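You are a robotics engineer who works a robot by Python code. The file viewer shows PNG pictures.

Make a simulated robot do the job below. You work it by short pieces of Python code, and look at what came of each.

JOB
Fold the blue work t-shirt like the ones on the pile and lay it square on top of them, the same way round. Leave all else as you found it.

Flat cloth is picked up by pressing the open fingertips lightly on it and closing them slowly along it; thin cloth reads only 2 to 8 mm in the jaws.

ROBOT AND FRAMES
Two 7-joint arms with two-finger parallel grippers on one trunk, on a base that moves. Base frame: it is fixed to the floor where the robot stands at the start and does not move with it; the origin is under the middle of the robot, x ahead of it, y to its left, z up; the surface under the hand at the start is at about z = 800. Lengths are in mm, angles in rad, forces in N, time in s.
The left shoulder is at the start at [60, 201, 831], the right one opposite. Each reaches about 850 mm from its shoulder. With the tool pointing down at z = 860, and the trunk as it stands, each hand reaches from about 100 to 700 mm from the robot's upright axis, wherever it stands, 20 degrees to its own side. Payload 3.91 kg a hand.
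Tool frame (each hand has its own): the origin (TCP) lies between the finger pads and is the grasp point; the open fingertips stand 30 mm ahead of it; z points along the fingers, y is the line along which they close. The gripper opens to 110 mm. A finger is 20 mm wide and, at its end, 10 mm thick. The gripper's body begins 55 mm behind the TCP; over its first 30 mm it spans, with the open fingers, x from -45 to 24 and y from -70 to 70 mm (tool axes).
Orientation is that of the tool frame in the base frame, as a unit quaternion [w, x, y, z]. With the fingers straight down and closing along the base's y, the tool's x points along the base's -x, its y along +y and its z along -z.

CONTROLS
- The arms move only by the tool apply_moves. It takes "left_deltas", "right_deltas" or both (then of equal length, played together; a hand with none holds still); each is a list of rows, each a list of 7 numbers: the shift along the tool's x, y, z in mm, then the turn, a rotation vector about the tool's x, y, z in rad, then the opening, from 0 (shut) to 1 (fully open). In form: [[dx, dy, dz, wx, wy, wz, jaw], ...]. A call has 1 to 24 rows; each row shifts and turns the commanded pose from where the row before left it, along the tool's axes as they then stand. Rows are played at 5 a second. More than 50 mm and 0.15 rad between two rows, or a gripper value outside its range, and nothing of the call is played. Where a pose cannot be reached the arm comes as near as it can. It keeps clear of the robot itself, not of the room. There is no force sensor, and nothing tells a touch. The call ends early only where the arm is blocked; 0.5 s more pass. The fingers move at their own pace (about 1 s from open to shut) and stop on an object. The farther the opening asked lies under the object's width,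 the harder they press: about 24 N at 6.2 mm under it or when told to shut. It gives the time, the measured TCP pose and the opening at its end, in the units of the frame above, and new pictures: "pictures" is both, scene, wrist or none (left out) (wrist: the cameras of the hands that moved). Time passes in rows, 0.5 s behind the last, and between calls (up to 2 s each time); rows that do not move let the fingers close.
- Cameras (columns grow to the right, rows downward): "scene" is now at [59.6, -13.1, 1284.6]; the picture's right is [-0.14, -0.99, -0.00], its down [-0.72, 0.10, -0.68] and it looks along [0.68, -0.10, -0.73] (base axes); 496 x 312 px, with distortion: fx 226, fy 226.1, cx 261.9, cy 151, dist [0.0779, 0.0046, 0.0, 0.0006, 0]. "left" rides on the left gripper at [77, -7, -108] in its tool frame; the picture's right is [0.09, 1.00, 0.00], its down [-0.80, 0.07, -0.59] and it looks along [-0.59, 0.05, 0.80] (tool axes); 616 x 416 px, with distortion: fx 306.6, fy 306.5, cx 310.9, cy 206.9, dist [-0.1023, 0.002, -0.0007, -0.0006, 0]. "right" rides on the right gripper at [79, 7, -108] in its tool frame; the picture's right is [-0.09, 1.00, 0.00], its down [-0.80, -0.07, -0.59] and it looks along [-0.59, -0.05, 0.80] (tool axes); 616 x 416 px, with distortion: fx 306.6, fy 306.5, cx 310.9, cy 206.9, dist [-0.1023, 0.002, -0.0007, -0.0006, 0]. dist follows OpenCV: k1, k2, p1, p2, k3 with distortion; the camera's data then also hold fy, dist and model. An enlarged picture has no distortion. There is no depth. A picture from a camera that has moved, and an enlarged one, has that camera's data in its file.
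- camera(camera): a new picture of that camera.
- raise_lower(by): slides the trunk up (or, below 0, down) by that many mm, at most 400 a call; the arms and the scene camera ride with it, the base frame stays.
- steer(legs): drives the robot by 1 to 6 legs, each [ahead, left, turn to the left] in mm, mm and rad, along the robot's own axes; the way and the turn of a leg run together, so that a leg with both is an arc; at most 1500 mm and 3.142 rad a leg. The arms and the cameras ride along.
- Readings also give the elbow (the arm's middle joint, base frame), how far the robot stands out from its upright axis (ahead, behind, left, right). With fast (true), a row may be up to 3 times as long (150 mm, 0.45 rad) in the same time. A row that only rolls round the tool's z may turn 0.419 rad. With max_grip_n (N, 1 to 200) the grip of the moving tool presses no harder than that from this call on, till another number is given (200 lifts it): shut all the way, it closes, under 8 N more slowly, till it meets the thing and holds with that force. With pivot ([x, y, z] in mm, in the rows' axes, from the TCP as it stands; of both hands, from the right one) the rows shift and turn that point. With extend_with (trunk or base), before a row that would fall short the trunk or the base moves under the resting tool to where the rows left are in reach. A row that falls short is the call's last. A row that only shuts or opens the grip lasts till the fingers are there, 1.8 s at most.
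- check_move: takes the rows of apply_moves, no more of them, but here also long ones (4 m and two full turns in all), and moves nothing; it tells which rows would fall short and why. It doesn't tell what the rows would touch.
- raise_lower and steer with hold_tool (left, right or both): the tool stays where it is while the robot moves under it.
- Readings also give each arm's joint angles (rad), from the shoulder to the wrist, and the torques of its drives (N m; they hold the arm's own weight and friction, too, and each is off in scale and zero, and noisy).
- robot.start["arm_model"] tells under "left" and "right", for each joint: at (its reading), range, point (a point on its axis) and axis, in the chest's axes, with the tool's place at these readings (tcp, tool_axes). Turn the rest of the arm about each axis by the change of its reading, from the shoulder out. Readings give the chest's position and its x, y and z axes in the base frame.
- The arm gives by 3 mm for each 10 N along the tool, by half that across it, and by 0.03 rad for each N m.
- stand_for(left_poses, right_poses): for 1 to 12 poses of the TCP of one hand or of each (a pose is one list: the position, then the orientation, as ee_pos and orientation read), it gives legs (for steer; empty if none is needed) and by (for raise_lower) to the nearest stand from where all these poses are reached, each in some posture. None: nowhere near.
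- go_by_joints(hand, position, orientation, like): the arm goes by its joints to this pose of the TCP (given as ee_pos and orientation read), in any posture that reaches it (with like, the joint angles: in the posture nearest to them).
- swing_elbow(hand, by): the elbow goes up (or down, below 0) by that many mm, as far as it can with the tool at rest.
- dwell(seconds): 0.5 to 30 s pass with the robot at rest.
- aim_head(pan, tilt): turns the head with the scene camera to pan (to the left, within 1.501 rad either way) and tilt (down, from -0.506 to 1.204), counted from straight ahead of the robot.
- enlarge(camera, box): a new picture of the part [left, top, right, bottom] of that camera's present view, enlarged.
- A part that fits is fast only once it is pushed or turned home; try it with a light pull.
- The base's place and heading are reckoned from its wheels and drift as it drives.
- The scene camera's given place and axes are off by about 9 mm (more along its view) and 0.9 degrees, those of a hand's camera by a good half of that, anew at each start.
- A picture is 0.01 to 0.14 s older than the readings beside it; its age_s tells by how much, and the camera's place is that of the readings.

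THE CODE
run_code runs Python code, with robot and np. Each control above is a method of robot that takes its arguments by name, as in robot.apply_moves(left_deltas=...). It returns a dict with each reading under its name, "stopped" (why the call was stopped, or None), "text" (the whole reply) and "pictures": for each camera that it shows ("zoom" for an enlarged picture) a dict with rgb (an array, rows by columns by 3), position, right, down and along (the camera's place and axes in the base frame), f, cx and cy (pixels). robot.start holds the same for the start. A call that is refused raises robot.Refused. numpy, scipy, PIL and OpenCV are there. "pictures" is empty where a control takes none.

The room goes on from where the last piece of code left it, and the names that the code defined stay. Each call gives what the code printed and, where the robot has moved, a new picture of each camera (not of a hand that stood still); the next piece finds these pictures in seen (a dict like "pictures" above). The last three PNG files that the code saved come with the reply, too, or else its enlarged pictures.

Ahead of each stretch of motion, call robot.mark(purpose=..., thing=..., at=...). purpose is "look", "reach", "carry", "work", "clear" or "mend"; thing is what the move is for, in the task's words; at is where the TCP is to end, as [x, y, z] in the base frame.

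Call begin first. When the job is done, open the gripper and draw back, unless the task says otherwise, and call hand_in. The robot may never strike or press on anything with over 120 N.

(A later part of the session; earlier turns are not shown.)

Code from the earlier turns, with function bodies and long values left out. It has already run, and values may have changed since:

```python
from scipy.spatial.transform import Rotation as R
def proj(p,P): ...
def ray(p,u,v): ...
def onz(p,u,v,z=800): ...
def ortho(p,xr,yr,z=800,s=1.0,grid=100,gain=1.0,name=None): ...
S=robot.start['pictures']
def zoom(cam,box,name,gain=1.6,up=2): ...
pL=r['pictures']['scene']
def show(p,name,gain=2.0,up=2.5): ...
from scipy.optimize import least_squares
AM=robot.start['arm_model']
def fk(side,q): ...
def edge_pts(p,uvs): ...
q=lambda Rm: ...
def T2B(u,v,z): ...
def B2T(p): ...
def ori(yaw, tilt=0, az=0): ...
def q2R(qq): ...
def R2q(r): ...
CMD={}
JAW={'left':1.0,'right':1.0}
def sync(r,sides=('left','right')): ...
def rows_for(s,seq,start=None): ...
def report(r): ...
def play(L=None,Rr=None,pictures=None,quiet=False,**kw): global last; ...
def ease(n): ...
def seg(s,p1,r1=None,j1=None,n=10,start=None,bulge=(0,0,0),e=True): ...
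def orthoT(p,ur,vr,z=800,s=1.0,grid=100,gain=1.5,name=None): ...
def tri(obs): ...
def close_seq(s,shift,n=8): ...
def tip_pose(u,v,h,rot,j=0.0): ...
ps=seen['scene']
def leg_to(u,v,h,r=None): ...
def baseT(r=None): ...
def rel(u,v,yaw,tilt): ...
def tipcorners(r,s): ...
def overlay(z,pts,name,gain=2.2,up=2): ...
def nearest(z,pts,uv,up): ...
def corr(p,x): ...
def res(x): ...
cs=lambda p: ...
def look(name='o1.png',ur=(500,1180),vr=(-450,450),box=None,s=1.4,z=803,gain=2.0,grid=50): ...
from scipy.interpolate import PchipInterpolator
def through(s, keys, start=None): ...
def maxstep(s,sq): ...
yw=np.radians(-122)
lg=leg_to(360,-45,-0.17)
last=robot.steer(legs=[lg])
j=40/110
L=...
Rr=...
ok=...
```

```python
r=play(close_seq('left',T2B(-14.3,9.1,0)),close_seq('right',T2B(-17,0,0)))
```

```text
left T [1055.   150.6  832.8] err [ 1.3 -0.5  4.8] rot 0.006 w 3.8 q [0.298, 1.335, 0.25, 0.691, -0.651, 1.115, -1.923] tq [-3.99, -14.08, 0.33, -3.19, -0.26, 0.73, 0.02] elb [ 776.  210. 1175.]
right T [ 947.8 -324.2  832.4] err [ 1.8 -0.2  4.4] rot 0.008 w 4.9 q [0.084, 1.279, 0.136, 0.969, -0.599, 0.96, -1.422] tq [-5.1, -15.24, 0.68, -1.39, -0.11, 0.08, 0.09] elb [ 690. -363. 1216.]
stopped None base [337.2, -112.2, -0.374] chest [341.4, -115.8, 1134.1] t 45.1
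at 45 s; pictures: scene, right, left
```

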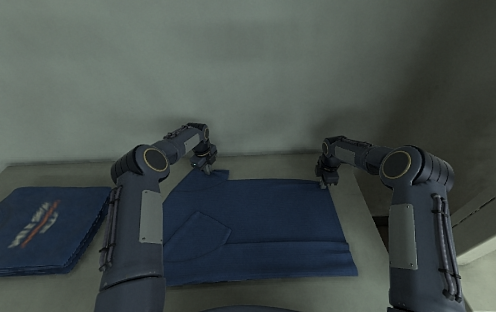

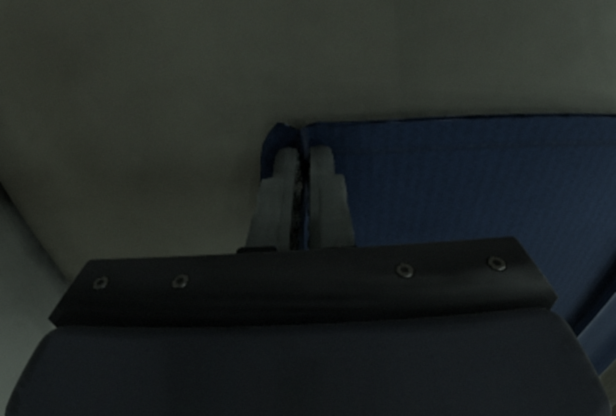

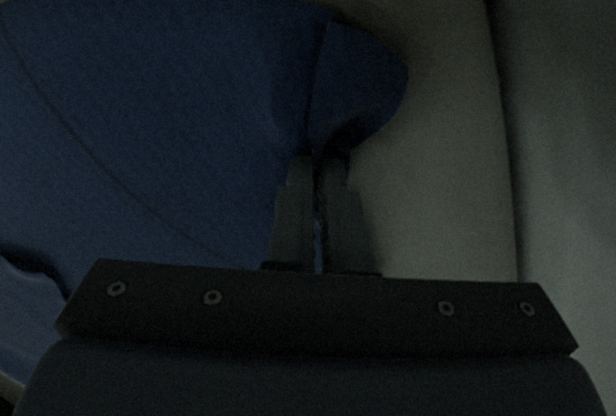

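```python
def frameT(xT,zT):
    x=T2B(*xT); x/=np.linalg.norm(x); z=T2B(*zT); z=z-x*(x@z); z/=np.linalg.norm(z)
    return R.from_matrix(np.stack([x,np.cross(z,x),z],1))
L=[];Rr=[]
for t in ease(22):
    th=np.pi*t; c,s_=np.cos(th),np.sin(th); tl_=0.55*t
    rl=frameT((0.53*c,0.848,0.35*s_),(np.sin(tl_),0,-np.cos(tl_)))
    ul=895+(159*c if c>0 else 132*c); ur=891+(55*c if c>0 else 38*c)
    L.append(tip_pose(ul,151,16*t+130*s_,rl))
    Rr.append(tip_pose(ur,-324-4*s_,16*t+40*s_,ori(np.pi/2,tl_,0)))
ok=True
for s,sq in (('left',L),('right',Rr)):
    t=robot.check_move(**{s+'_deltas':rows_for(s,sq)})['text']; print(maxstep(s,sq),t); ok&=t.startswith('every')
robot.mark(purpose='work',thing='blue work t-shirt: fold far side in',at=L[-1][0].tolist())
if ok:
    r=play(L,Rr); z=look(ur=(560,1100))
```

```text
(np.float64(28.3), np.float64(0.103)) every row is in reach
(np.float64(10.7), np.float64(0.031)) every row is in reach
left T [750.5 143.2 844.8] err [-0.8 -0.5  0.2] rot 0.003 w 3.4 q [-0.143, 0.949, -0.246, 2.353, -2.389, 0.689, 1.552] tq [-3.67, -10.54, -0.22, 0.48, -0.17, 0.85, 0.06] elb [ 720.  132. 1333.]
right T [ 837.1 -324.1  844.3] err [-0.2 -0.1  0.7] rot 0.003 w 4.9 q [-0.347, 1.082, -0.62, 1.927, -0.625, -0.405, -1.005] tq [-5.68, -14.85, -1.58, -1.59, 0.2, -0.72, -0.02] elb [ 665. -257. 1318.]
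stopped None base [337.2, -112.2, -0.374] chest [341.3, -115.6, 1134.4] t 49.9
at 50 s; pictures: scene, right, left, o1.png
```

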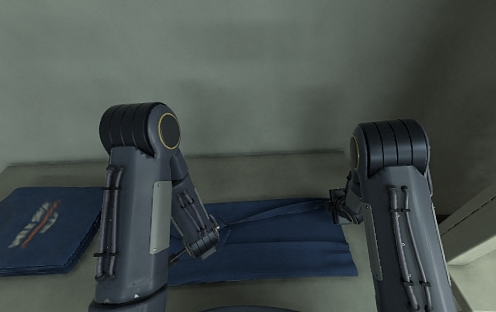

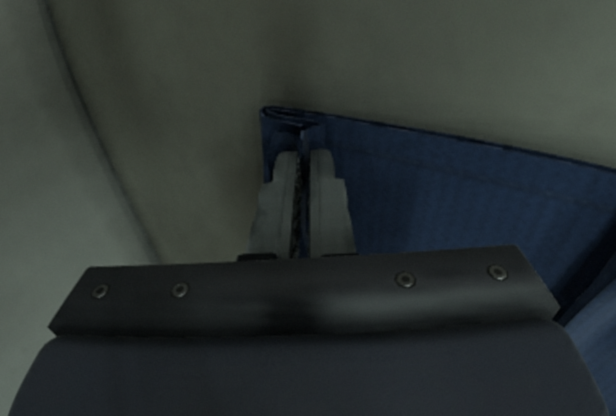

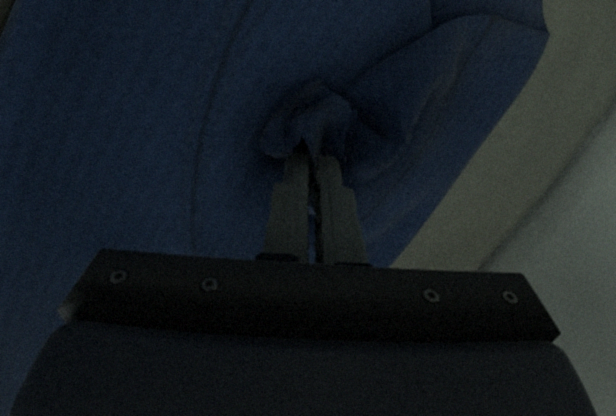

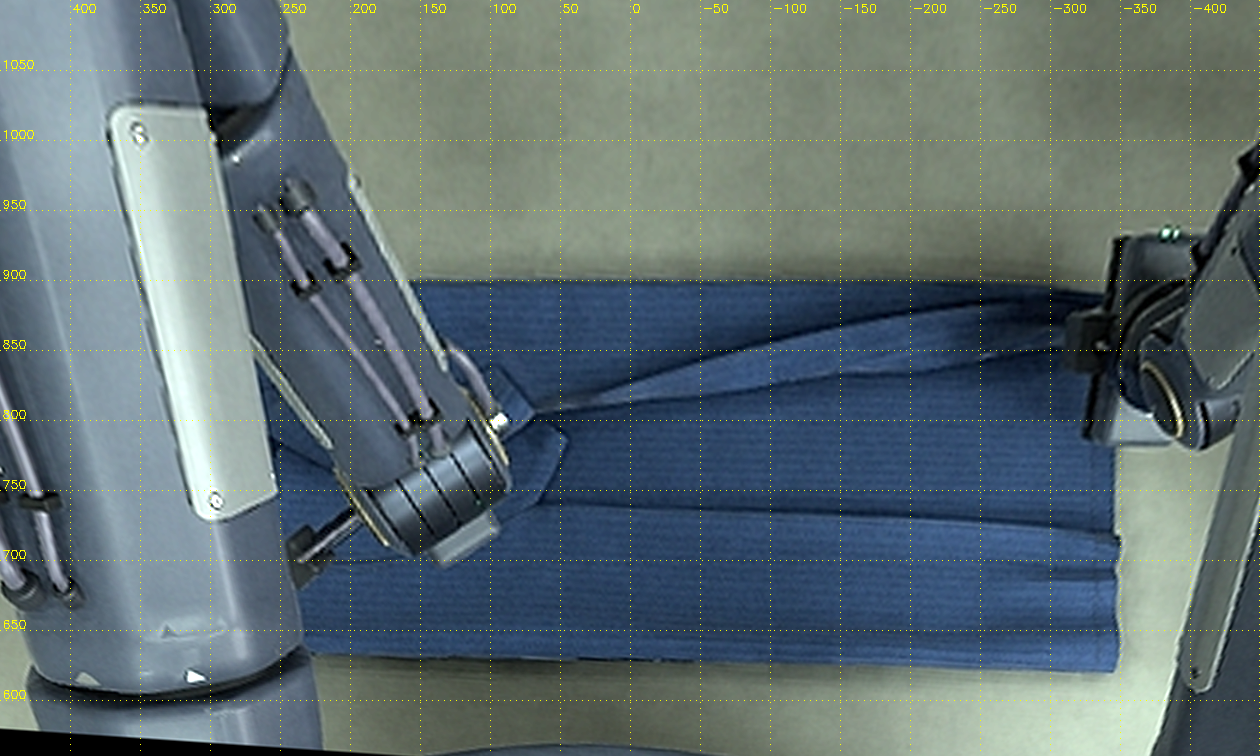

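```python
orthoT(seen['left'],(640,1000),(80,420),z=804,s=2.5,grid=50,gain=3.2,name='o2.png')
orthoT(seen['right'],(640,1000),(-420,-200),z=804,s=2.5,grid=50,gain=3.2,name='o3.png')
z3=zoom('right',[220,80,400,200],'z3.png',3.5,1.5)
```

```text
at 50 s; pictures: o2.png, o3.png, z3.png
```

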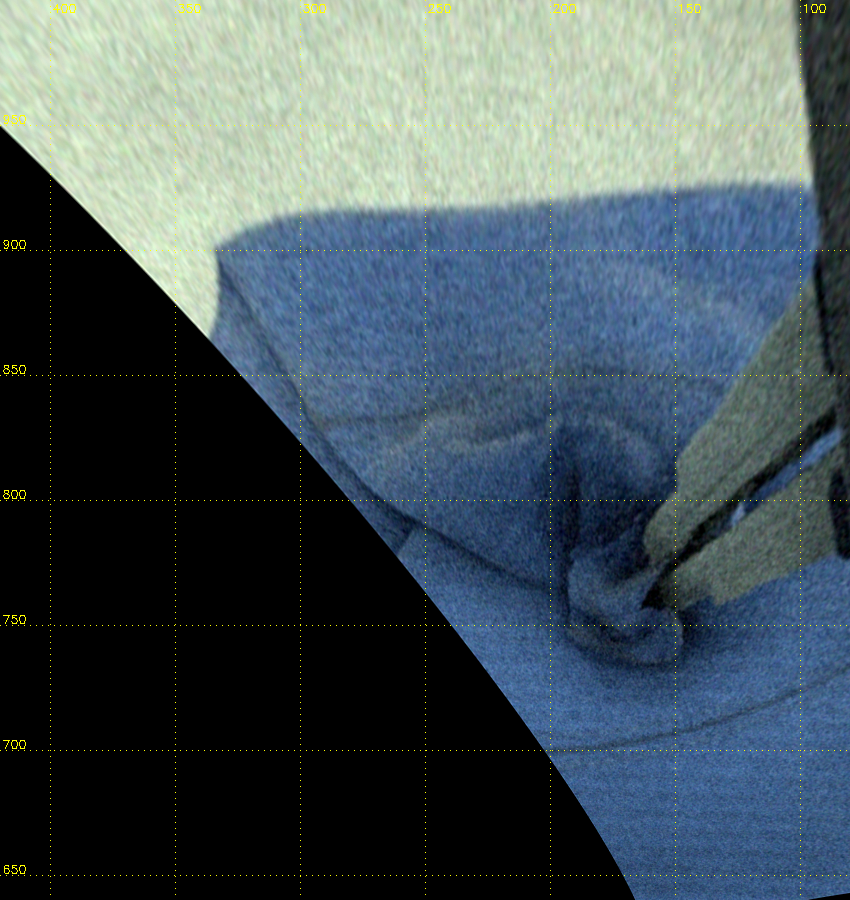

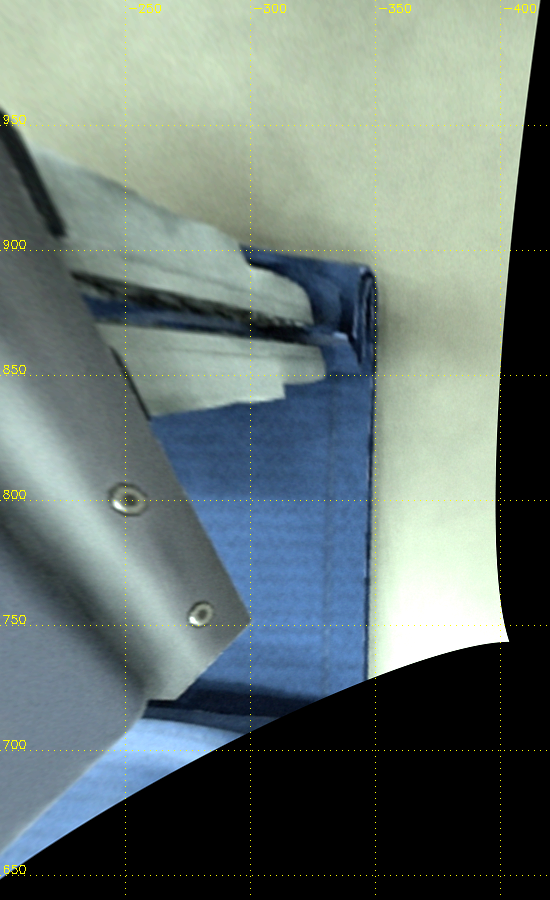

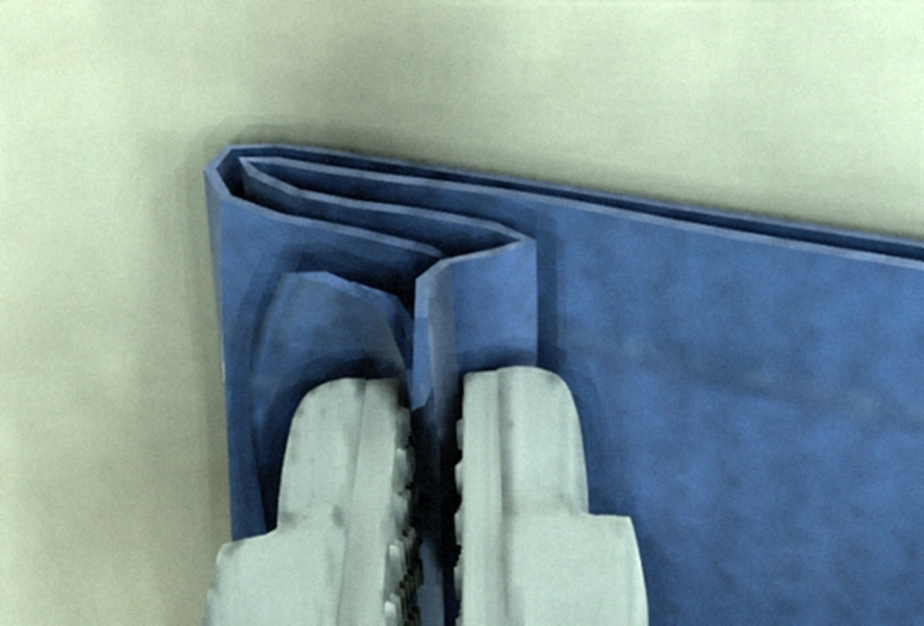

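```python
from scipy.spatial.transform import Slerp
sl=Slerp([0,1],R.concatenate([CMD['left'][1],ori(np.radians(-58))])); sr=Slerp([0,1],R.concatenate([CMD['right'][1],ori(np.pi/2)]))
L=[];Rr=[]
for d,h,jj,f in ((1,18,10,0.15),(3,18,20,0.35),(8,16,28,0.55),(18,14,34,0.75),(32,12,36,0.9),(48,11,36,1),(64,11,36,1),(78,13,36,1),(90,28,40,1),(98,55,40,1),(100,80,40,1)):
    L.append(tip_pose(763-0.85*d,151-0.53*d,h+2,sl(f),jj/110)); Rr.append(tip_pose(853-d,-324,h-3,sr(f),jj/110))
ok=True
for s,sq in (('left',L),('right',Rr)):
    t=robot.check_move(**{s+'_deltas':rows_for(s,sq)})['text']; print(maxstep(s,sq),t); ok&=t.startswith('every')
robot.mark(purpose='clear',thing='blue work t-shirt: far flap',at=L[-1][0].tolist())
if ok:
    r=play(L,Rr); z=look(ur=(560,1100))
    orthoT(seen['left'],(580,1000),(0,420),z=804,s=2.2,grid=50,gain=3.2,name='o2.png')
```

```text
(np.float64(28.2), np.float64(0.096)) every row is in reach
(np.float64(28.2), np.float64(0.11)) every row is in reach
left T [677.9  97.7 913.7] err [-0.1 -0.3 -0.3] rot 0.005 w 39.9 q [-0.798, 0.792, -0.913, 2.41, -2.21, -0.316, 1.44] tq [-2.76, -6.3, -1.66, -1.56, -0.19, -0.06, 0.01] elb [ 600.   39. 1416.]
right T [ 752.2 -324.4  908.8] err [-0.8 -0.4 -0.2] rot 0.005 w 40.7 q [0.126, 0.712, 0.105, 1.911, -0.75, 0.639, -1.143] tq [-4.78, -14.25, 2.65, -2.64, -0.05, -0.14, 0.07] elb [ 578. -400. 1365.]
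stopped None base [337.2, -112.2, -0.374] chest [340.6, -116.3, 1133.8] t 53.9
at 54 s; pictures: scene, right, left, o1.png, o2.png
```

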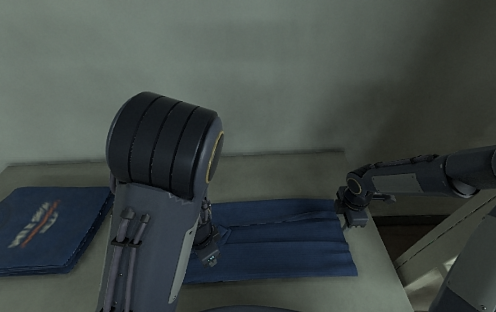

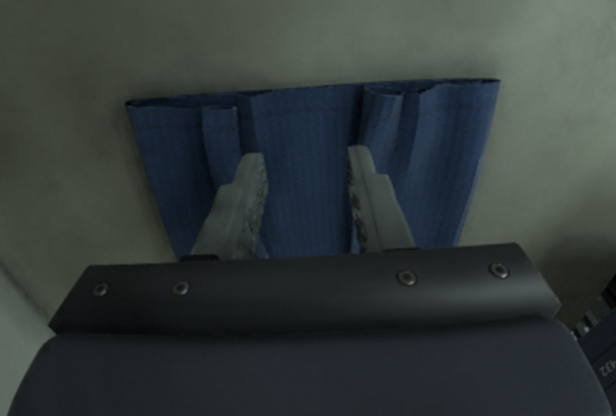

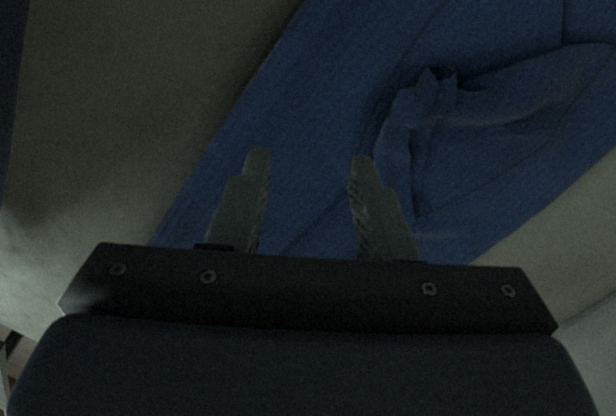

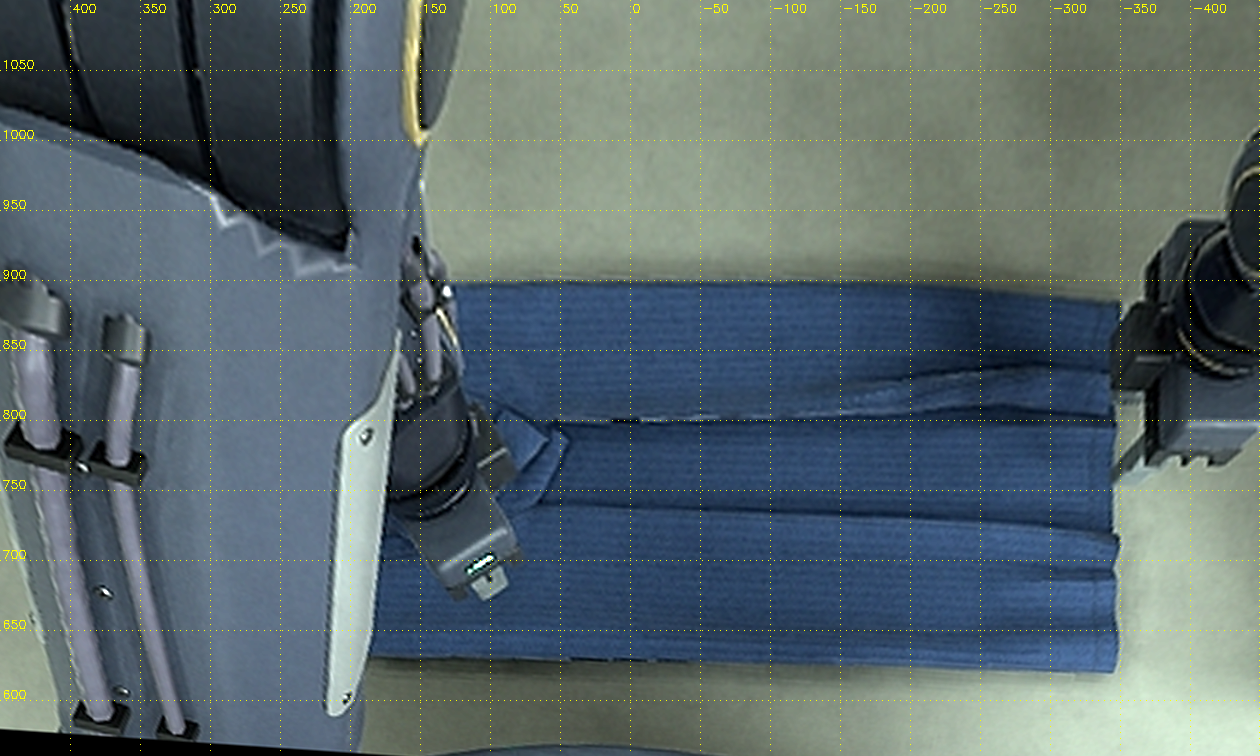

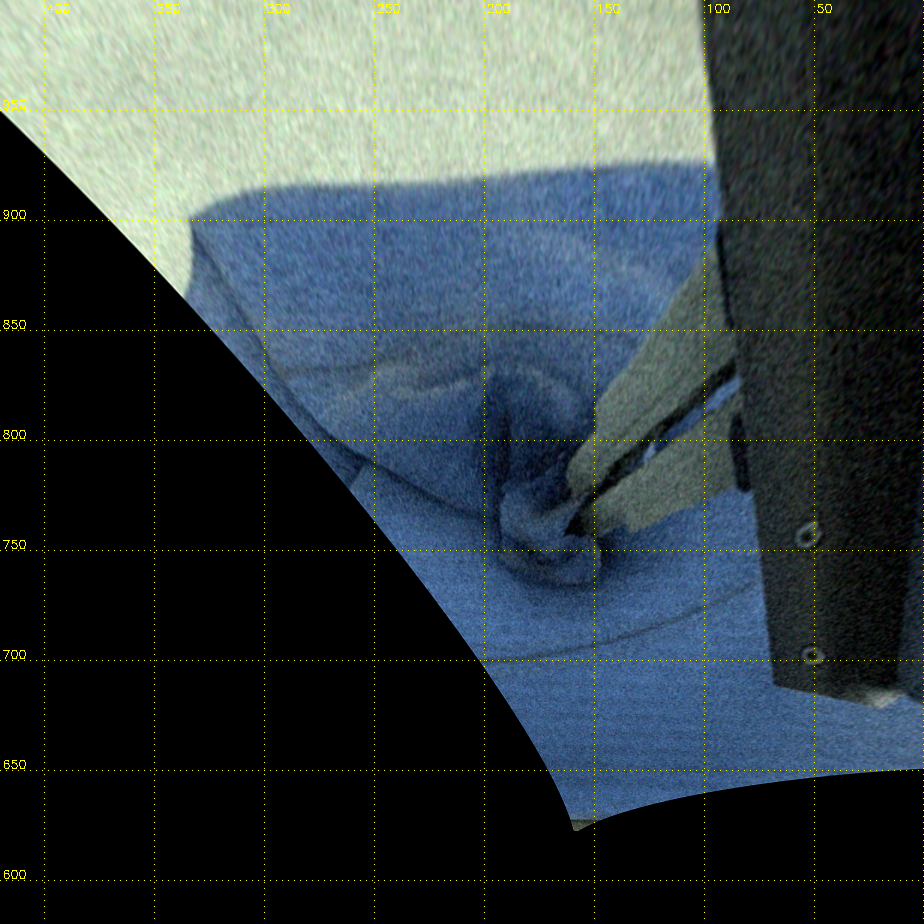

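```python
z2=zoom('left',[330,10,616,250],'z2.png',3.8,2)
orthoT(z2,(640,960),(40,380),z=812,s=3,grid=50,gain=3.8,name='o2.png')
z3=zoom('right',[110,60,310,200],'z3.png',3.5,1.5)
```

```text
at 54 s; pictures: z2.png, o2.png, z3.png
```

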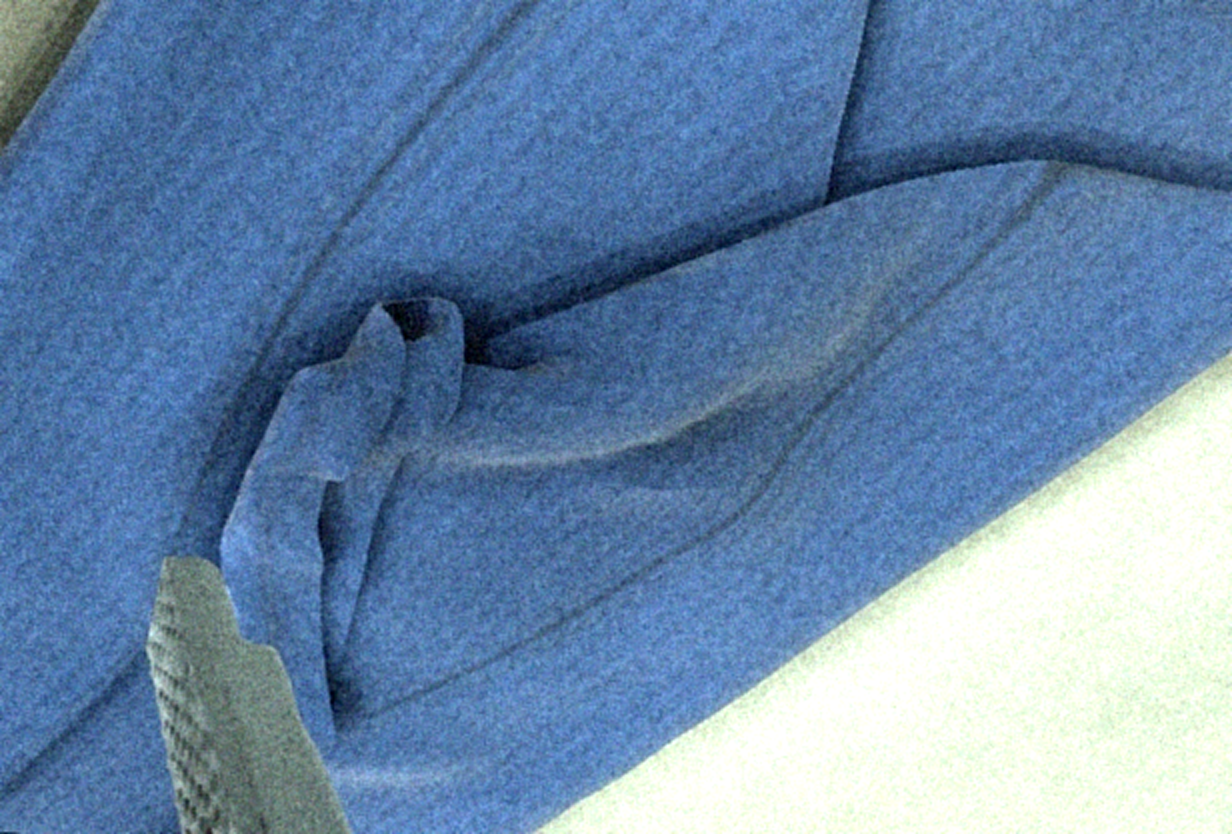

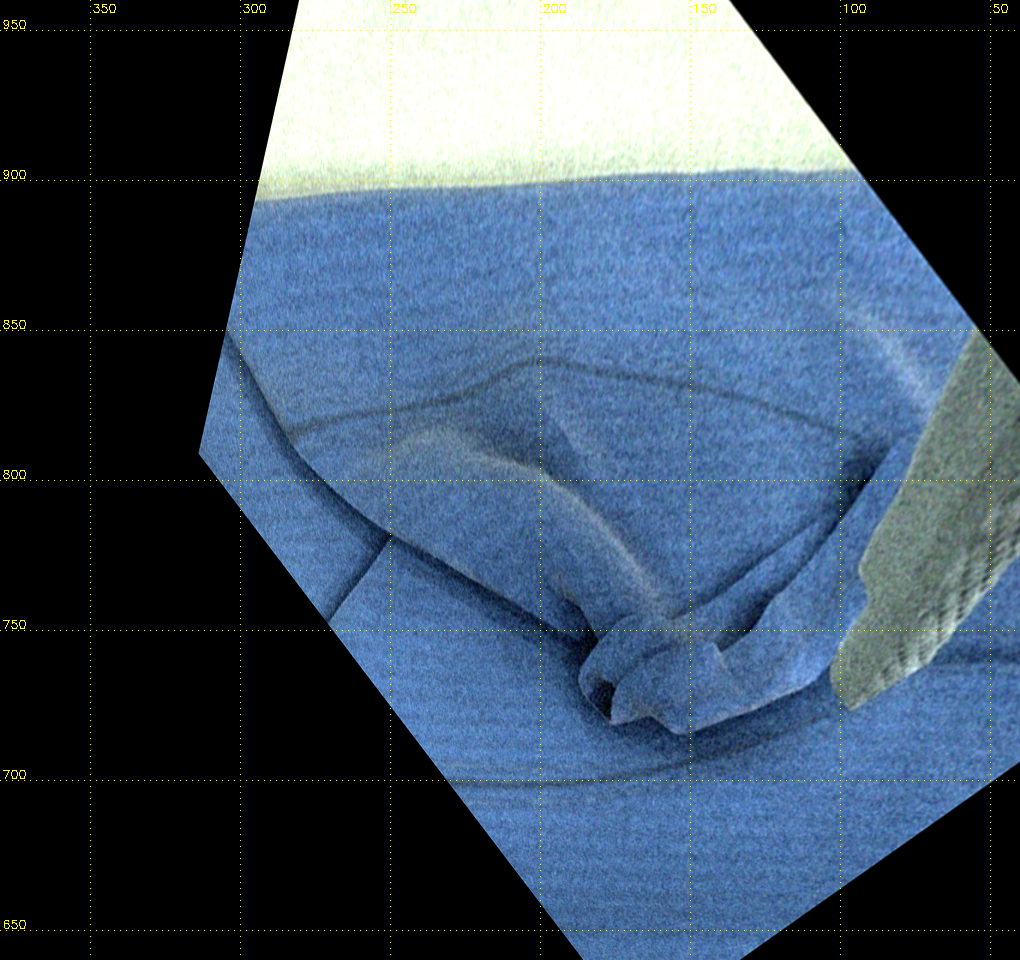

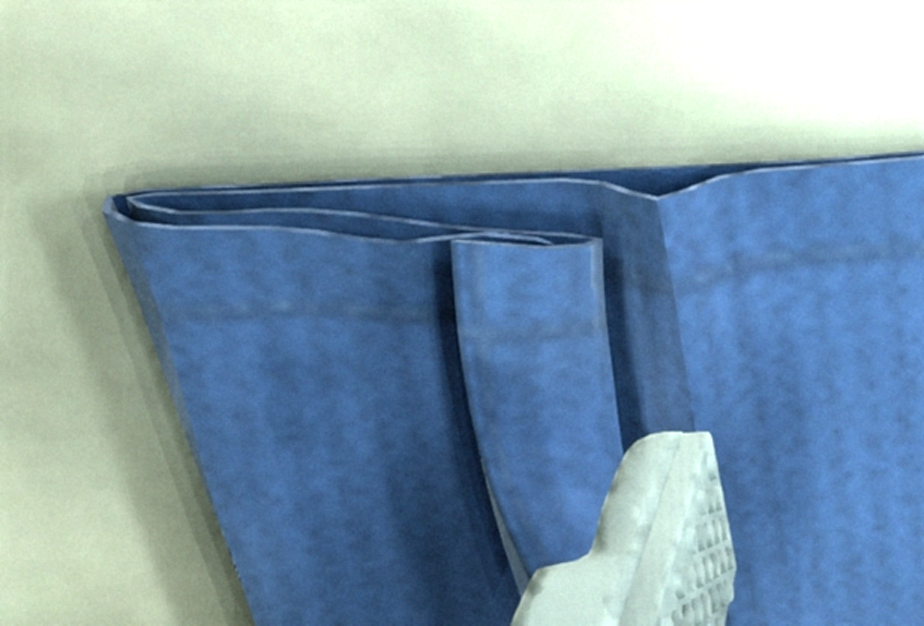

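```python
j=30/110; o=ori(-np.pi/2)
L=through('left',[(5,tip_pose(790,160,48,ori(np.radians(-86)),j)),(8,tip_pose(802,163,11,o,j)),(15,tip_pose(695,166,8,o,j)),(19,tip_pose(672,160,75,o,j))])
t=robot.check_move(left_deltas=rows_for('left',L))['text']; print(maxstep('left',L),t)
robot.mark(purpose='mend',thing='blue work t-shirt: smooth the rolled far cuff',at=L[-1][0].tolist())
if t.startswith('every'):
    r=play(L)
    pl=robot.camera(camera='left')['pictures']['left']
    orthoT(pl,(600,960),(20,380),z=810,s=2.6,grid=50,gain=3.5,name='o2.png')
```

```text
(np.float64(37.6), np.float64(0.098)) every row is in reach
left T [671.4 160.  906.2] err [-0.6  0.  -0.8] rot 0.004 w 29.6 q [-0.461, 0.641, -0.815, 2.443, -2.47, -0.178, 0.855] tq [-2.85, -6.05, -1.1, -1.25, -0.22, 0.03, 0.11] elb [ 628.  125. 1419.]
right T [ 752.2 -324.3  908.7] err [-0.8 -0.3 -0.3] rot 0.005 w 40.7 q [0.127, 0.712, 0.106, 1.911, -0.749, 0.639, -1.143] tq [-4.48, -14.81, 2.95, -2.85, 0.06, -0.05, 0.02] elb [ 578. -400. 1364.]
stopped None base [337.2, -112.2, -0.374] chest [340.5, -116.1, 1133.2] t 58.2
at 58 s; pictures: scene, left, o2.png
```

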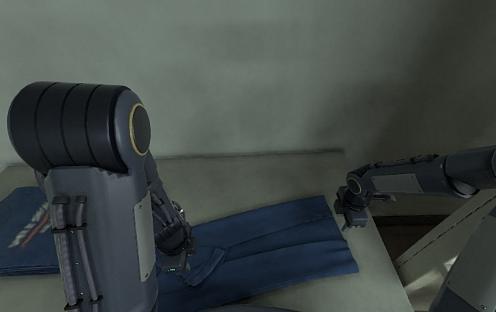

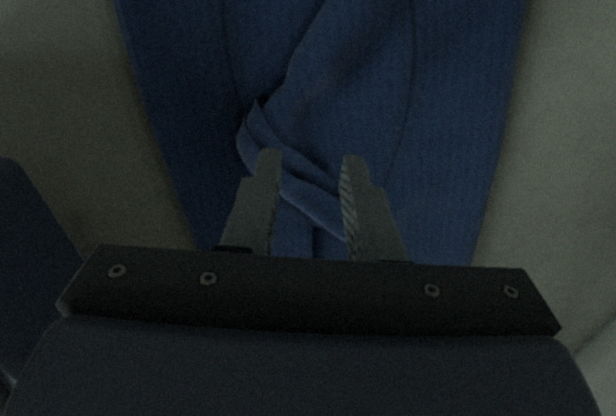

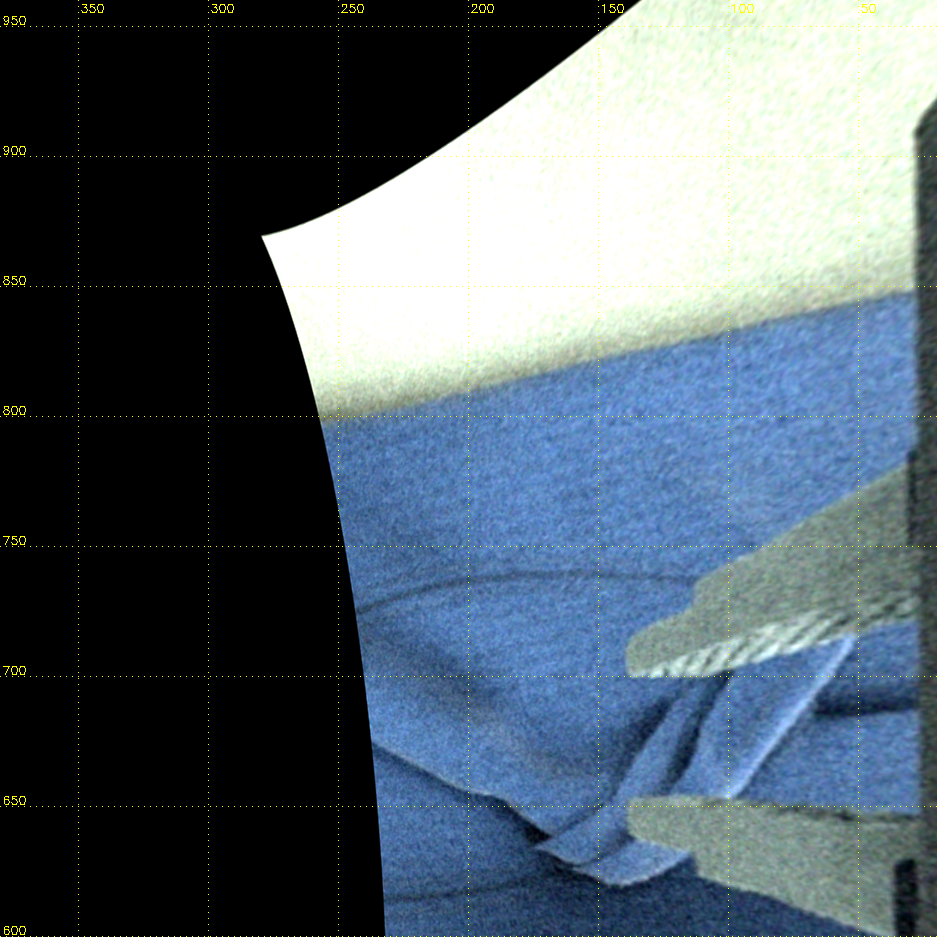

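```python
z=look(ur=(500,1000))
z2=zoom('left',[200,20,440,260],'z2.png',3.5,2)
z3=zoom('scene',[170,225,260,300],'z3.png',2.4,2)
```

```text
at 58 s; pictures: o1.png, z2.png, z3.png
```

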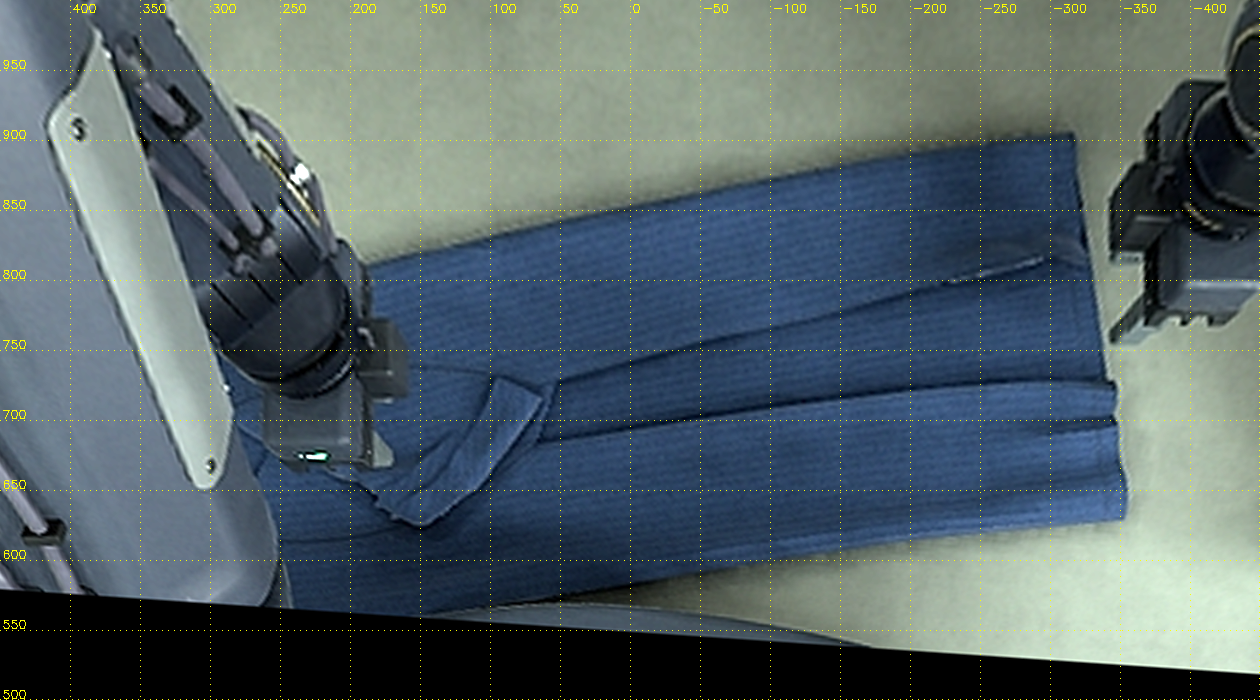

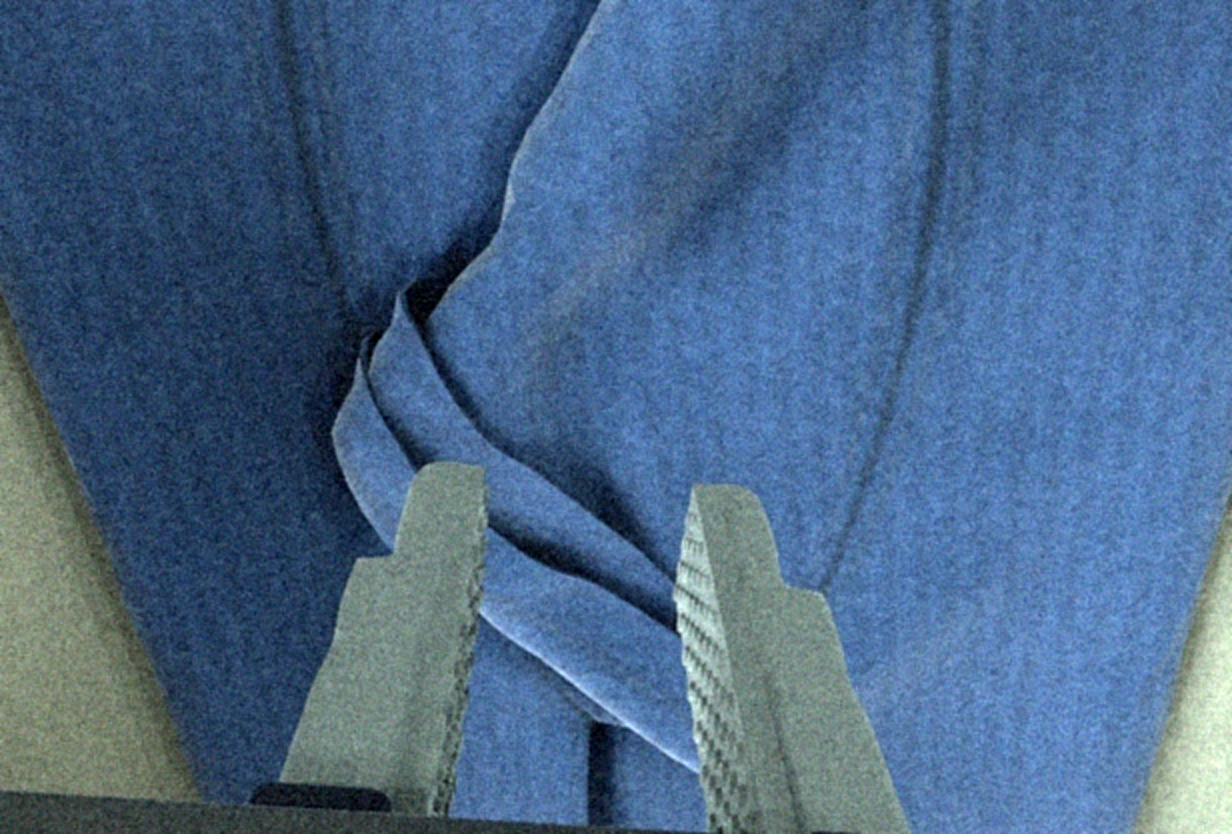

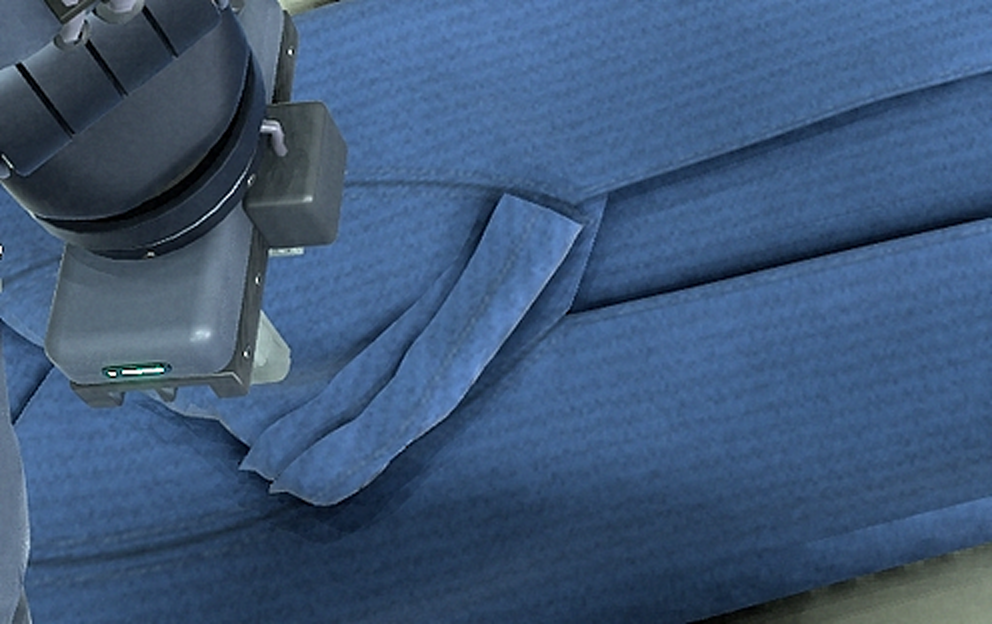

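```python
print('cuff',tri([(cs(z3),243/2,468/2),(z2,400/2,293/2)]),tri([(cs(z3),270/2,490/2),(z2,360/2,342/2)]))
robot.mark(purpose='reach',thing='blue work t-shirt: hem corners',at=T2B(881,-288,880).tolist())
lg=leg_to(295,-30,-0.45); print(lg)
last=robot.steer(legs=[lg]); sync(last); report(last); print(baseT())
j=36/110; ya=0.13
L=seg('left',T2B(881,-288,880),ori(ya),j,n=18,bulge=(0,0,15)); Rr=seg('right',T2B(646,-318,880),ori(ya),j,n=18)
for s,sq in (('left',L),('right',Rr)):
    t=robot.check_move(**{s+'_deltas':rows_for(s,sq)})['text']; print(maxstep(s,sq),t)
print(robot.check_move(left_deltas=rows_for('left',L),right_deltas=rows_for('right',Rr))['text'])
```

```text
cuff (array([635.5, 176.7, 815.1]), [0.5, 0.5]) (array([627.5, 166.1, 815.4]), [0.3, 0.3])
[-58.7045888529676, -7.648673577611531, -0.28300000000000003]
left T [668.6 103.2 906.5] err [0. 0. 0.] rot 0.0 w 29.6 q [-0.468, 0.642, -0.82, 2.443, -2.471, -0.182, 0.857] tq [-2.92, -6.59, -0.49, -0.95, -0.17, 0.11, 0.04] elb [ 618.   76. 1419.]
right T [ 659.6 -387.2  909.3] err [0. 0. 0.] rot 0.0 w 40.7 q [0.12, 0.712, 0.103, 1.911, -0.752, 0.644, -1.138] tq [-4.61, -14.25, 2.62, -2.7, -0.05, -0.13, 0.03] elb [ 475. -429. 1365.]
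stopped stopped in leg 1: the robot was blocked (the scanner: something stands in an arm's way); the commanded pose is now the measured one base [306.1, -105.1, -0.549] chest [307.2, -104.8, 1133.2] t 63.0
(array([321.2, -39.9]), -0.342)
(np.float64(30.9), np.float64(0.13)) left hand would fall short: row 15, 16, 17, 18 (row 15: joint 7 at its end (1 is at the shoulder); short by 23.0 mm and 0.105 rad; another posture of the arm reaches the last pose; with extend_with the robot looks for a place from which the rows are in reach)
(np.float64(5.3), np.float64(0.087)) every row is in reach
left hand would fall short: row 15, 16, 17, 18 (row 15: joint 7 at its end (1 is at the shoulder); short by 23.0 mm and 0.105 rad; another posture of the arm reaches the last pose; with extend_with the robot looks for a place from which the rows are in reach)
at 63 s; pictures: scene, right, left
```

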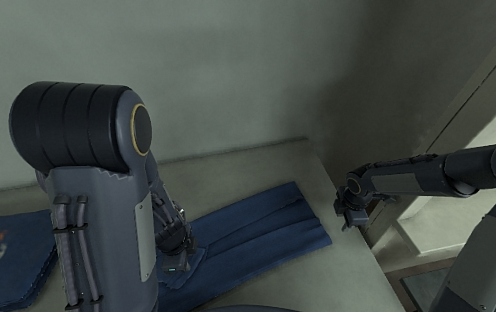

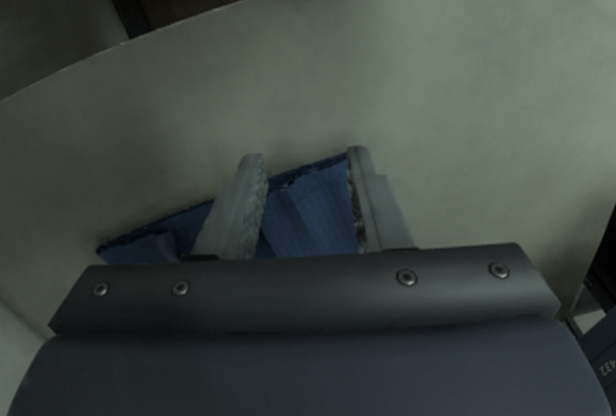

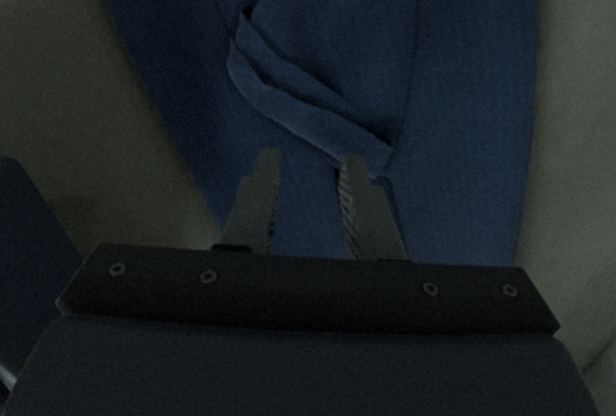

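```python
p0=cs(S['scene'])
for uv in [(365,246),(362,238),(383,236),(496,242)]: print(uv,B2T(onz(p0,*uv,0)).round())
pn=cs(seen['scene'])
for uv in [(366,228),(400,171),(440,110),(468,72),(496,30),(420,180)]:
    d=B2T(ray(pn,*uv)); o=B2T(pn['position']); print(uv,[(o+d*(v-o[1])/d[1]).round().tolist() for v in (-550,-650)])
z=zoom('scene',[330,0,496,312],'z1.png',2.6,2.4)
show(seen['right'],'z2.png',2.5,1.5)
```

```text
(365, 246) [ 610. -520.    0.]
(362, 238) [ 654. -515.    0.]
(383, 236) [ 675. -633.    0.]
(496, 242) [  700. -1189.     0.]
(366, 228) [[686.0, -550.0, 702.0], [747.0, -650.0, 523.0]]
(400, 171) [[703.0, -550.0, 1044.0], [767.0, -650.0, 934.0]]
(440, 110) [[710.0, -550.0, 1256.0], [776.0, -650.0, 1190.0]]
(468, 72) [[710.0, -550.0, 1345.0], [775.0, -650.0, 1297.0]]
(496, 30) [[715.0, -550.0, 1416.0], [781.0, -650.0, 1382.0]]
(420, 180) [[646.0, -550.0, 1075.0], [698.0, -650.0, 972.0]]
at 63 s; pictures: z1.png, z2.png
```

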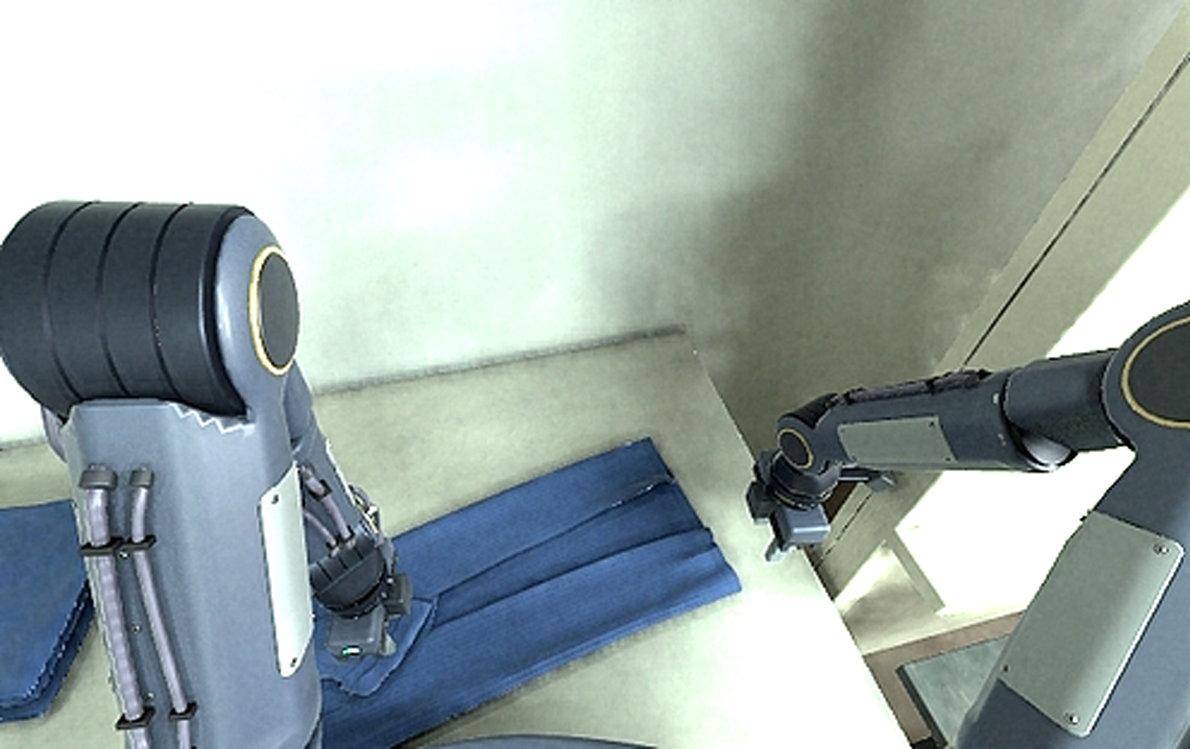

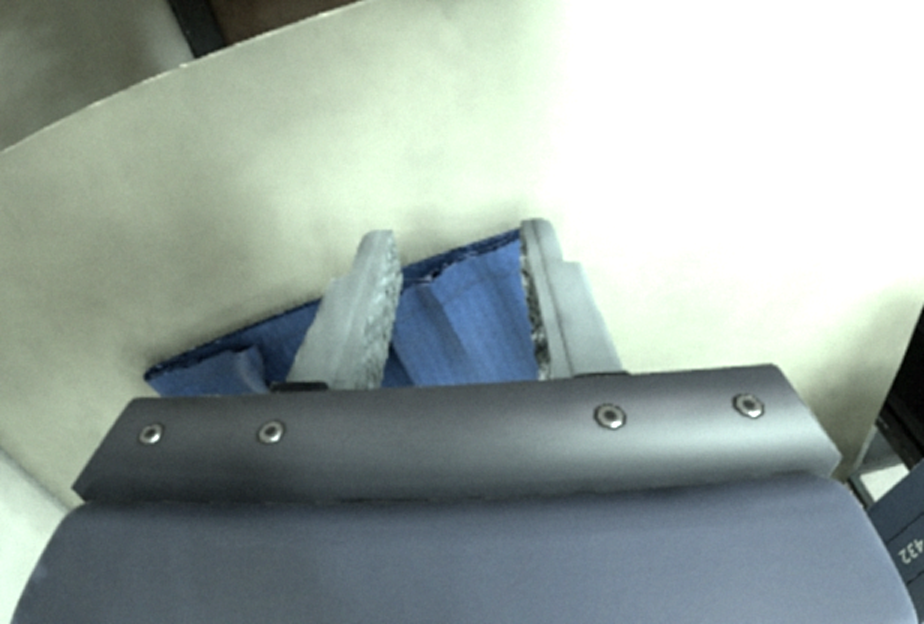

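```python
def chest(r=None):
    r=r or last; return np.array(r['chest position']),np.array(r['chest axes']).T
def ik(side,pos,rot,q0,ch=None,w=3.0):
    cp,ca=ch or chest(); p=ca.T@(pos-cp); Rt=ca.T@rot.as_matrix(); rg=np.array(AM[side]['range'])
    def f(q):
        a,b,_=fk(side,q); return np.concatenate([a-p,300*R.from_matrix(b@Rt.T).as_rotvec(),w*(q-q0)])
    s=least_squares(f,np.clip(q0,rg[:,0]+.02,rg[:,1]-.02),bounds=(rg[:,0]+.01,rg[:,1]-.01)); return s.x,np.abs(f(s.x)[:6]).max()
tgt=T2B(865,-262,925)
ql,e=ik('left',tgt,ori(ya),np.array([-0.4,1.1,0.1,0.8,-0.4,1.1,0.3])); print(ql.round(2),e)
q0=np.array(last['left_joint angles']); cp,ca=chest()
for t in np.linspace(0,1,7):
    a,b,pts=fk('left',q0+(ql-q0)*t); print(B2T(cp+ca@a).round(),B2T(ca@b[:,2]).round(2),B2T(cp+ca@pts[3]).round())
```

```text
[-0.42  1.24 -0.1   0.98 -0.26  1.07  1.01] 0.021336227613684183
[668. 103. 907.] [ 0. -0. -1.] [ 619.   75. 1419.]
[798.  63. 912.] [ 0.33  0.04 -0.94] [ 635.   51. 1402.]
[891.  15. 929.] [ 0.53  0.1  -0.84] [ 650.   27. 1382.]
[941. -38. 940.] [ 0.59  0.17 -0.79] [ 664.    5. 1360.]
[948. -99. 936.] [ 0.51  0.22 -0.83] [ 675.  -15. 1336.]
[ 920. -173.  924.] [ 0.31  0.17 -0.94] [ 684.  -34. 1309.]
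[ 865. -262.  925.] [-0. -0. -1.] [ 691.  -51. 1280.]
at 63 s; pictures: none, as the robot has not moved
```

```python
robot.mark(purpose='reach',thing='blue work t-shirt: hem corners',at=T2B(881,-288,870).tolist())
last=robot.go_by_joints(hand='left',position=tgt.tolist(),orientation=R2q(ori(ya)),like=ql.tolist()); sync(last,('left',)); 
L=seg('left',T2B(881,-288,872),ori(ya),j,n=13); Rr=seg('right',T2B(646,-318,872),ori(ya),j,n=13)
print(maxstep('right',Rr))
t=robot.check_move(left_deltas=rows_for('left',L),right_deltas=rows_for('right',Rr))['text']; print(t)
if t.startswith('every'):
    r=play(L,Rr,pictures='wrist')
    orthoT(r['pictures']['left'],(780,980),(-400,-180),z=805,s=3,grid=25,gain=3,name='o2.png')
    orthoT(r['pictures']['right'],(560,780),(-420,-200),z=805,s=3,grid=25,gain=3,name='o3.png')
    last=robot.aim_head(pan=0.4,tilt=1.05)
    z=look(ur=(480,1000))
```

```text
(np.float64(7.7), np.float64(0.121))
every row is in reach
left T [ 881.5 -287.5  872. ] err [0.5 0.5 0. ] rot 0.004 w 35.7 q [-0.393, 1.433, -0.08, 0.759, -0.274, 1.098, 0.997] tq [-5.26, -18.93, 0.25, -5.68, -0.09, 0.11, 0.09] elb [ 700.  -74. 1221.]
right T [ 645.3 -317.4  872. ] err [-0.7  0.6  0. ] rot 0.005 w 36.5 q [-0.302, 0.846, -0.26, 2.019, -0.445, 0.368, 0.063] tq [-5.04, -13.88, 0.69, -1.72, -0.07, -0.21, 0.08] elb [ 534. -337. 1369.]
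stopped None base [306.1, -105.1, -0.549] chest [307.8, -105.6, 1133.2] t 70.8
at 72 s; pictures: scene, right, left, o2.png, o3.png, o1.png
```

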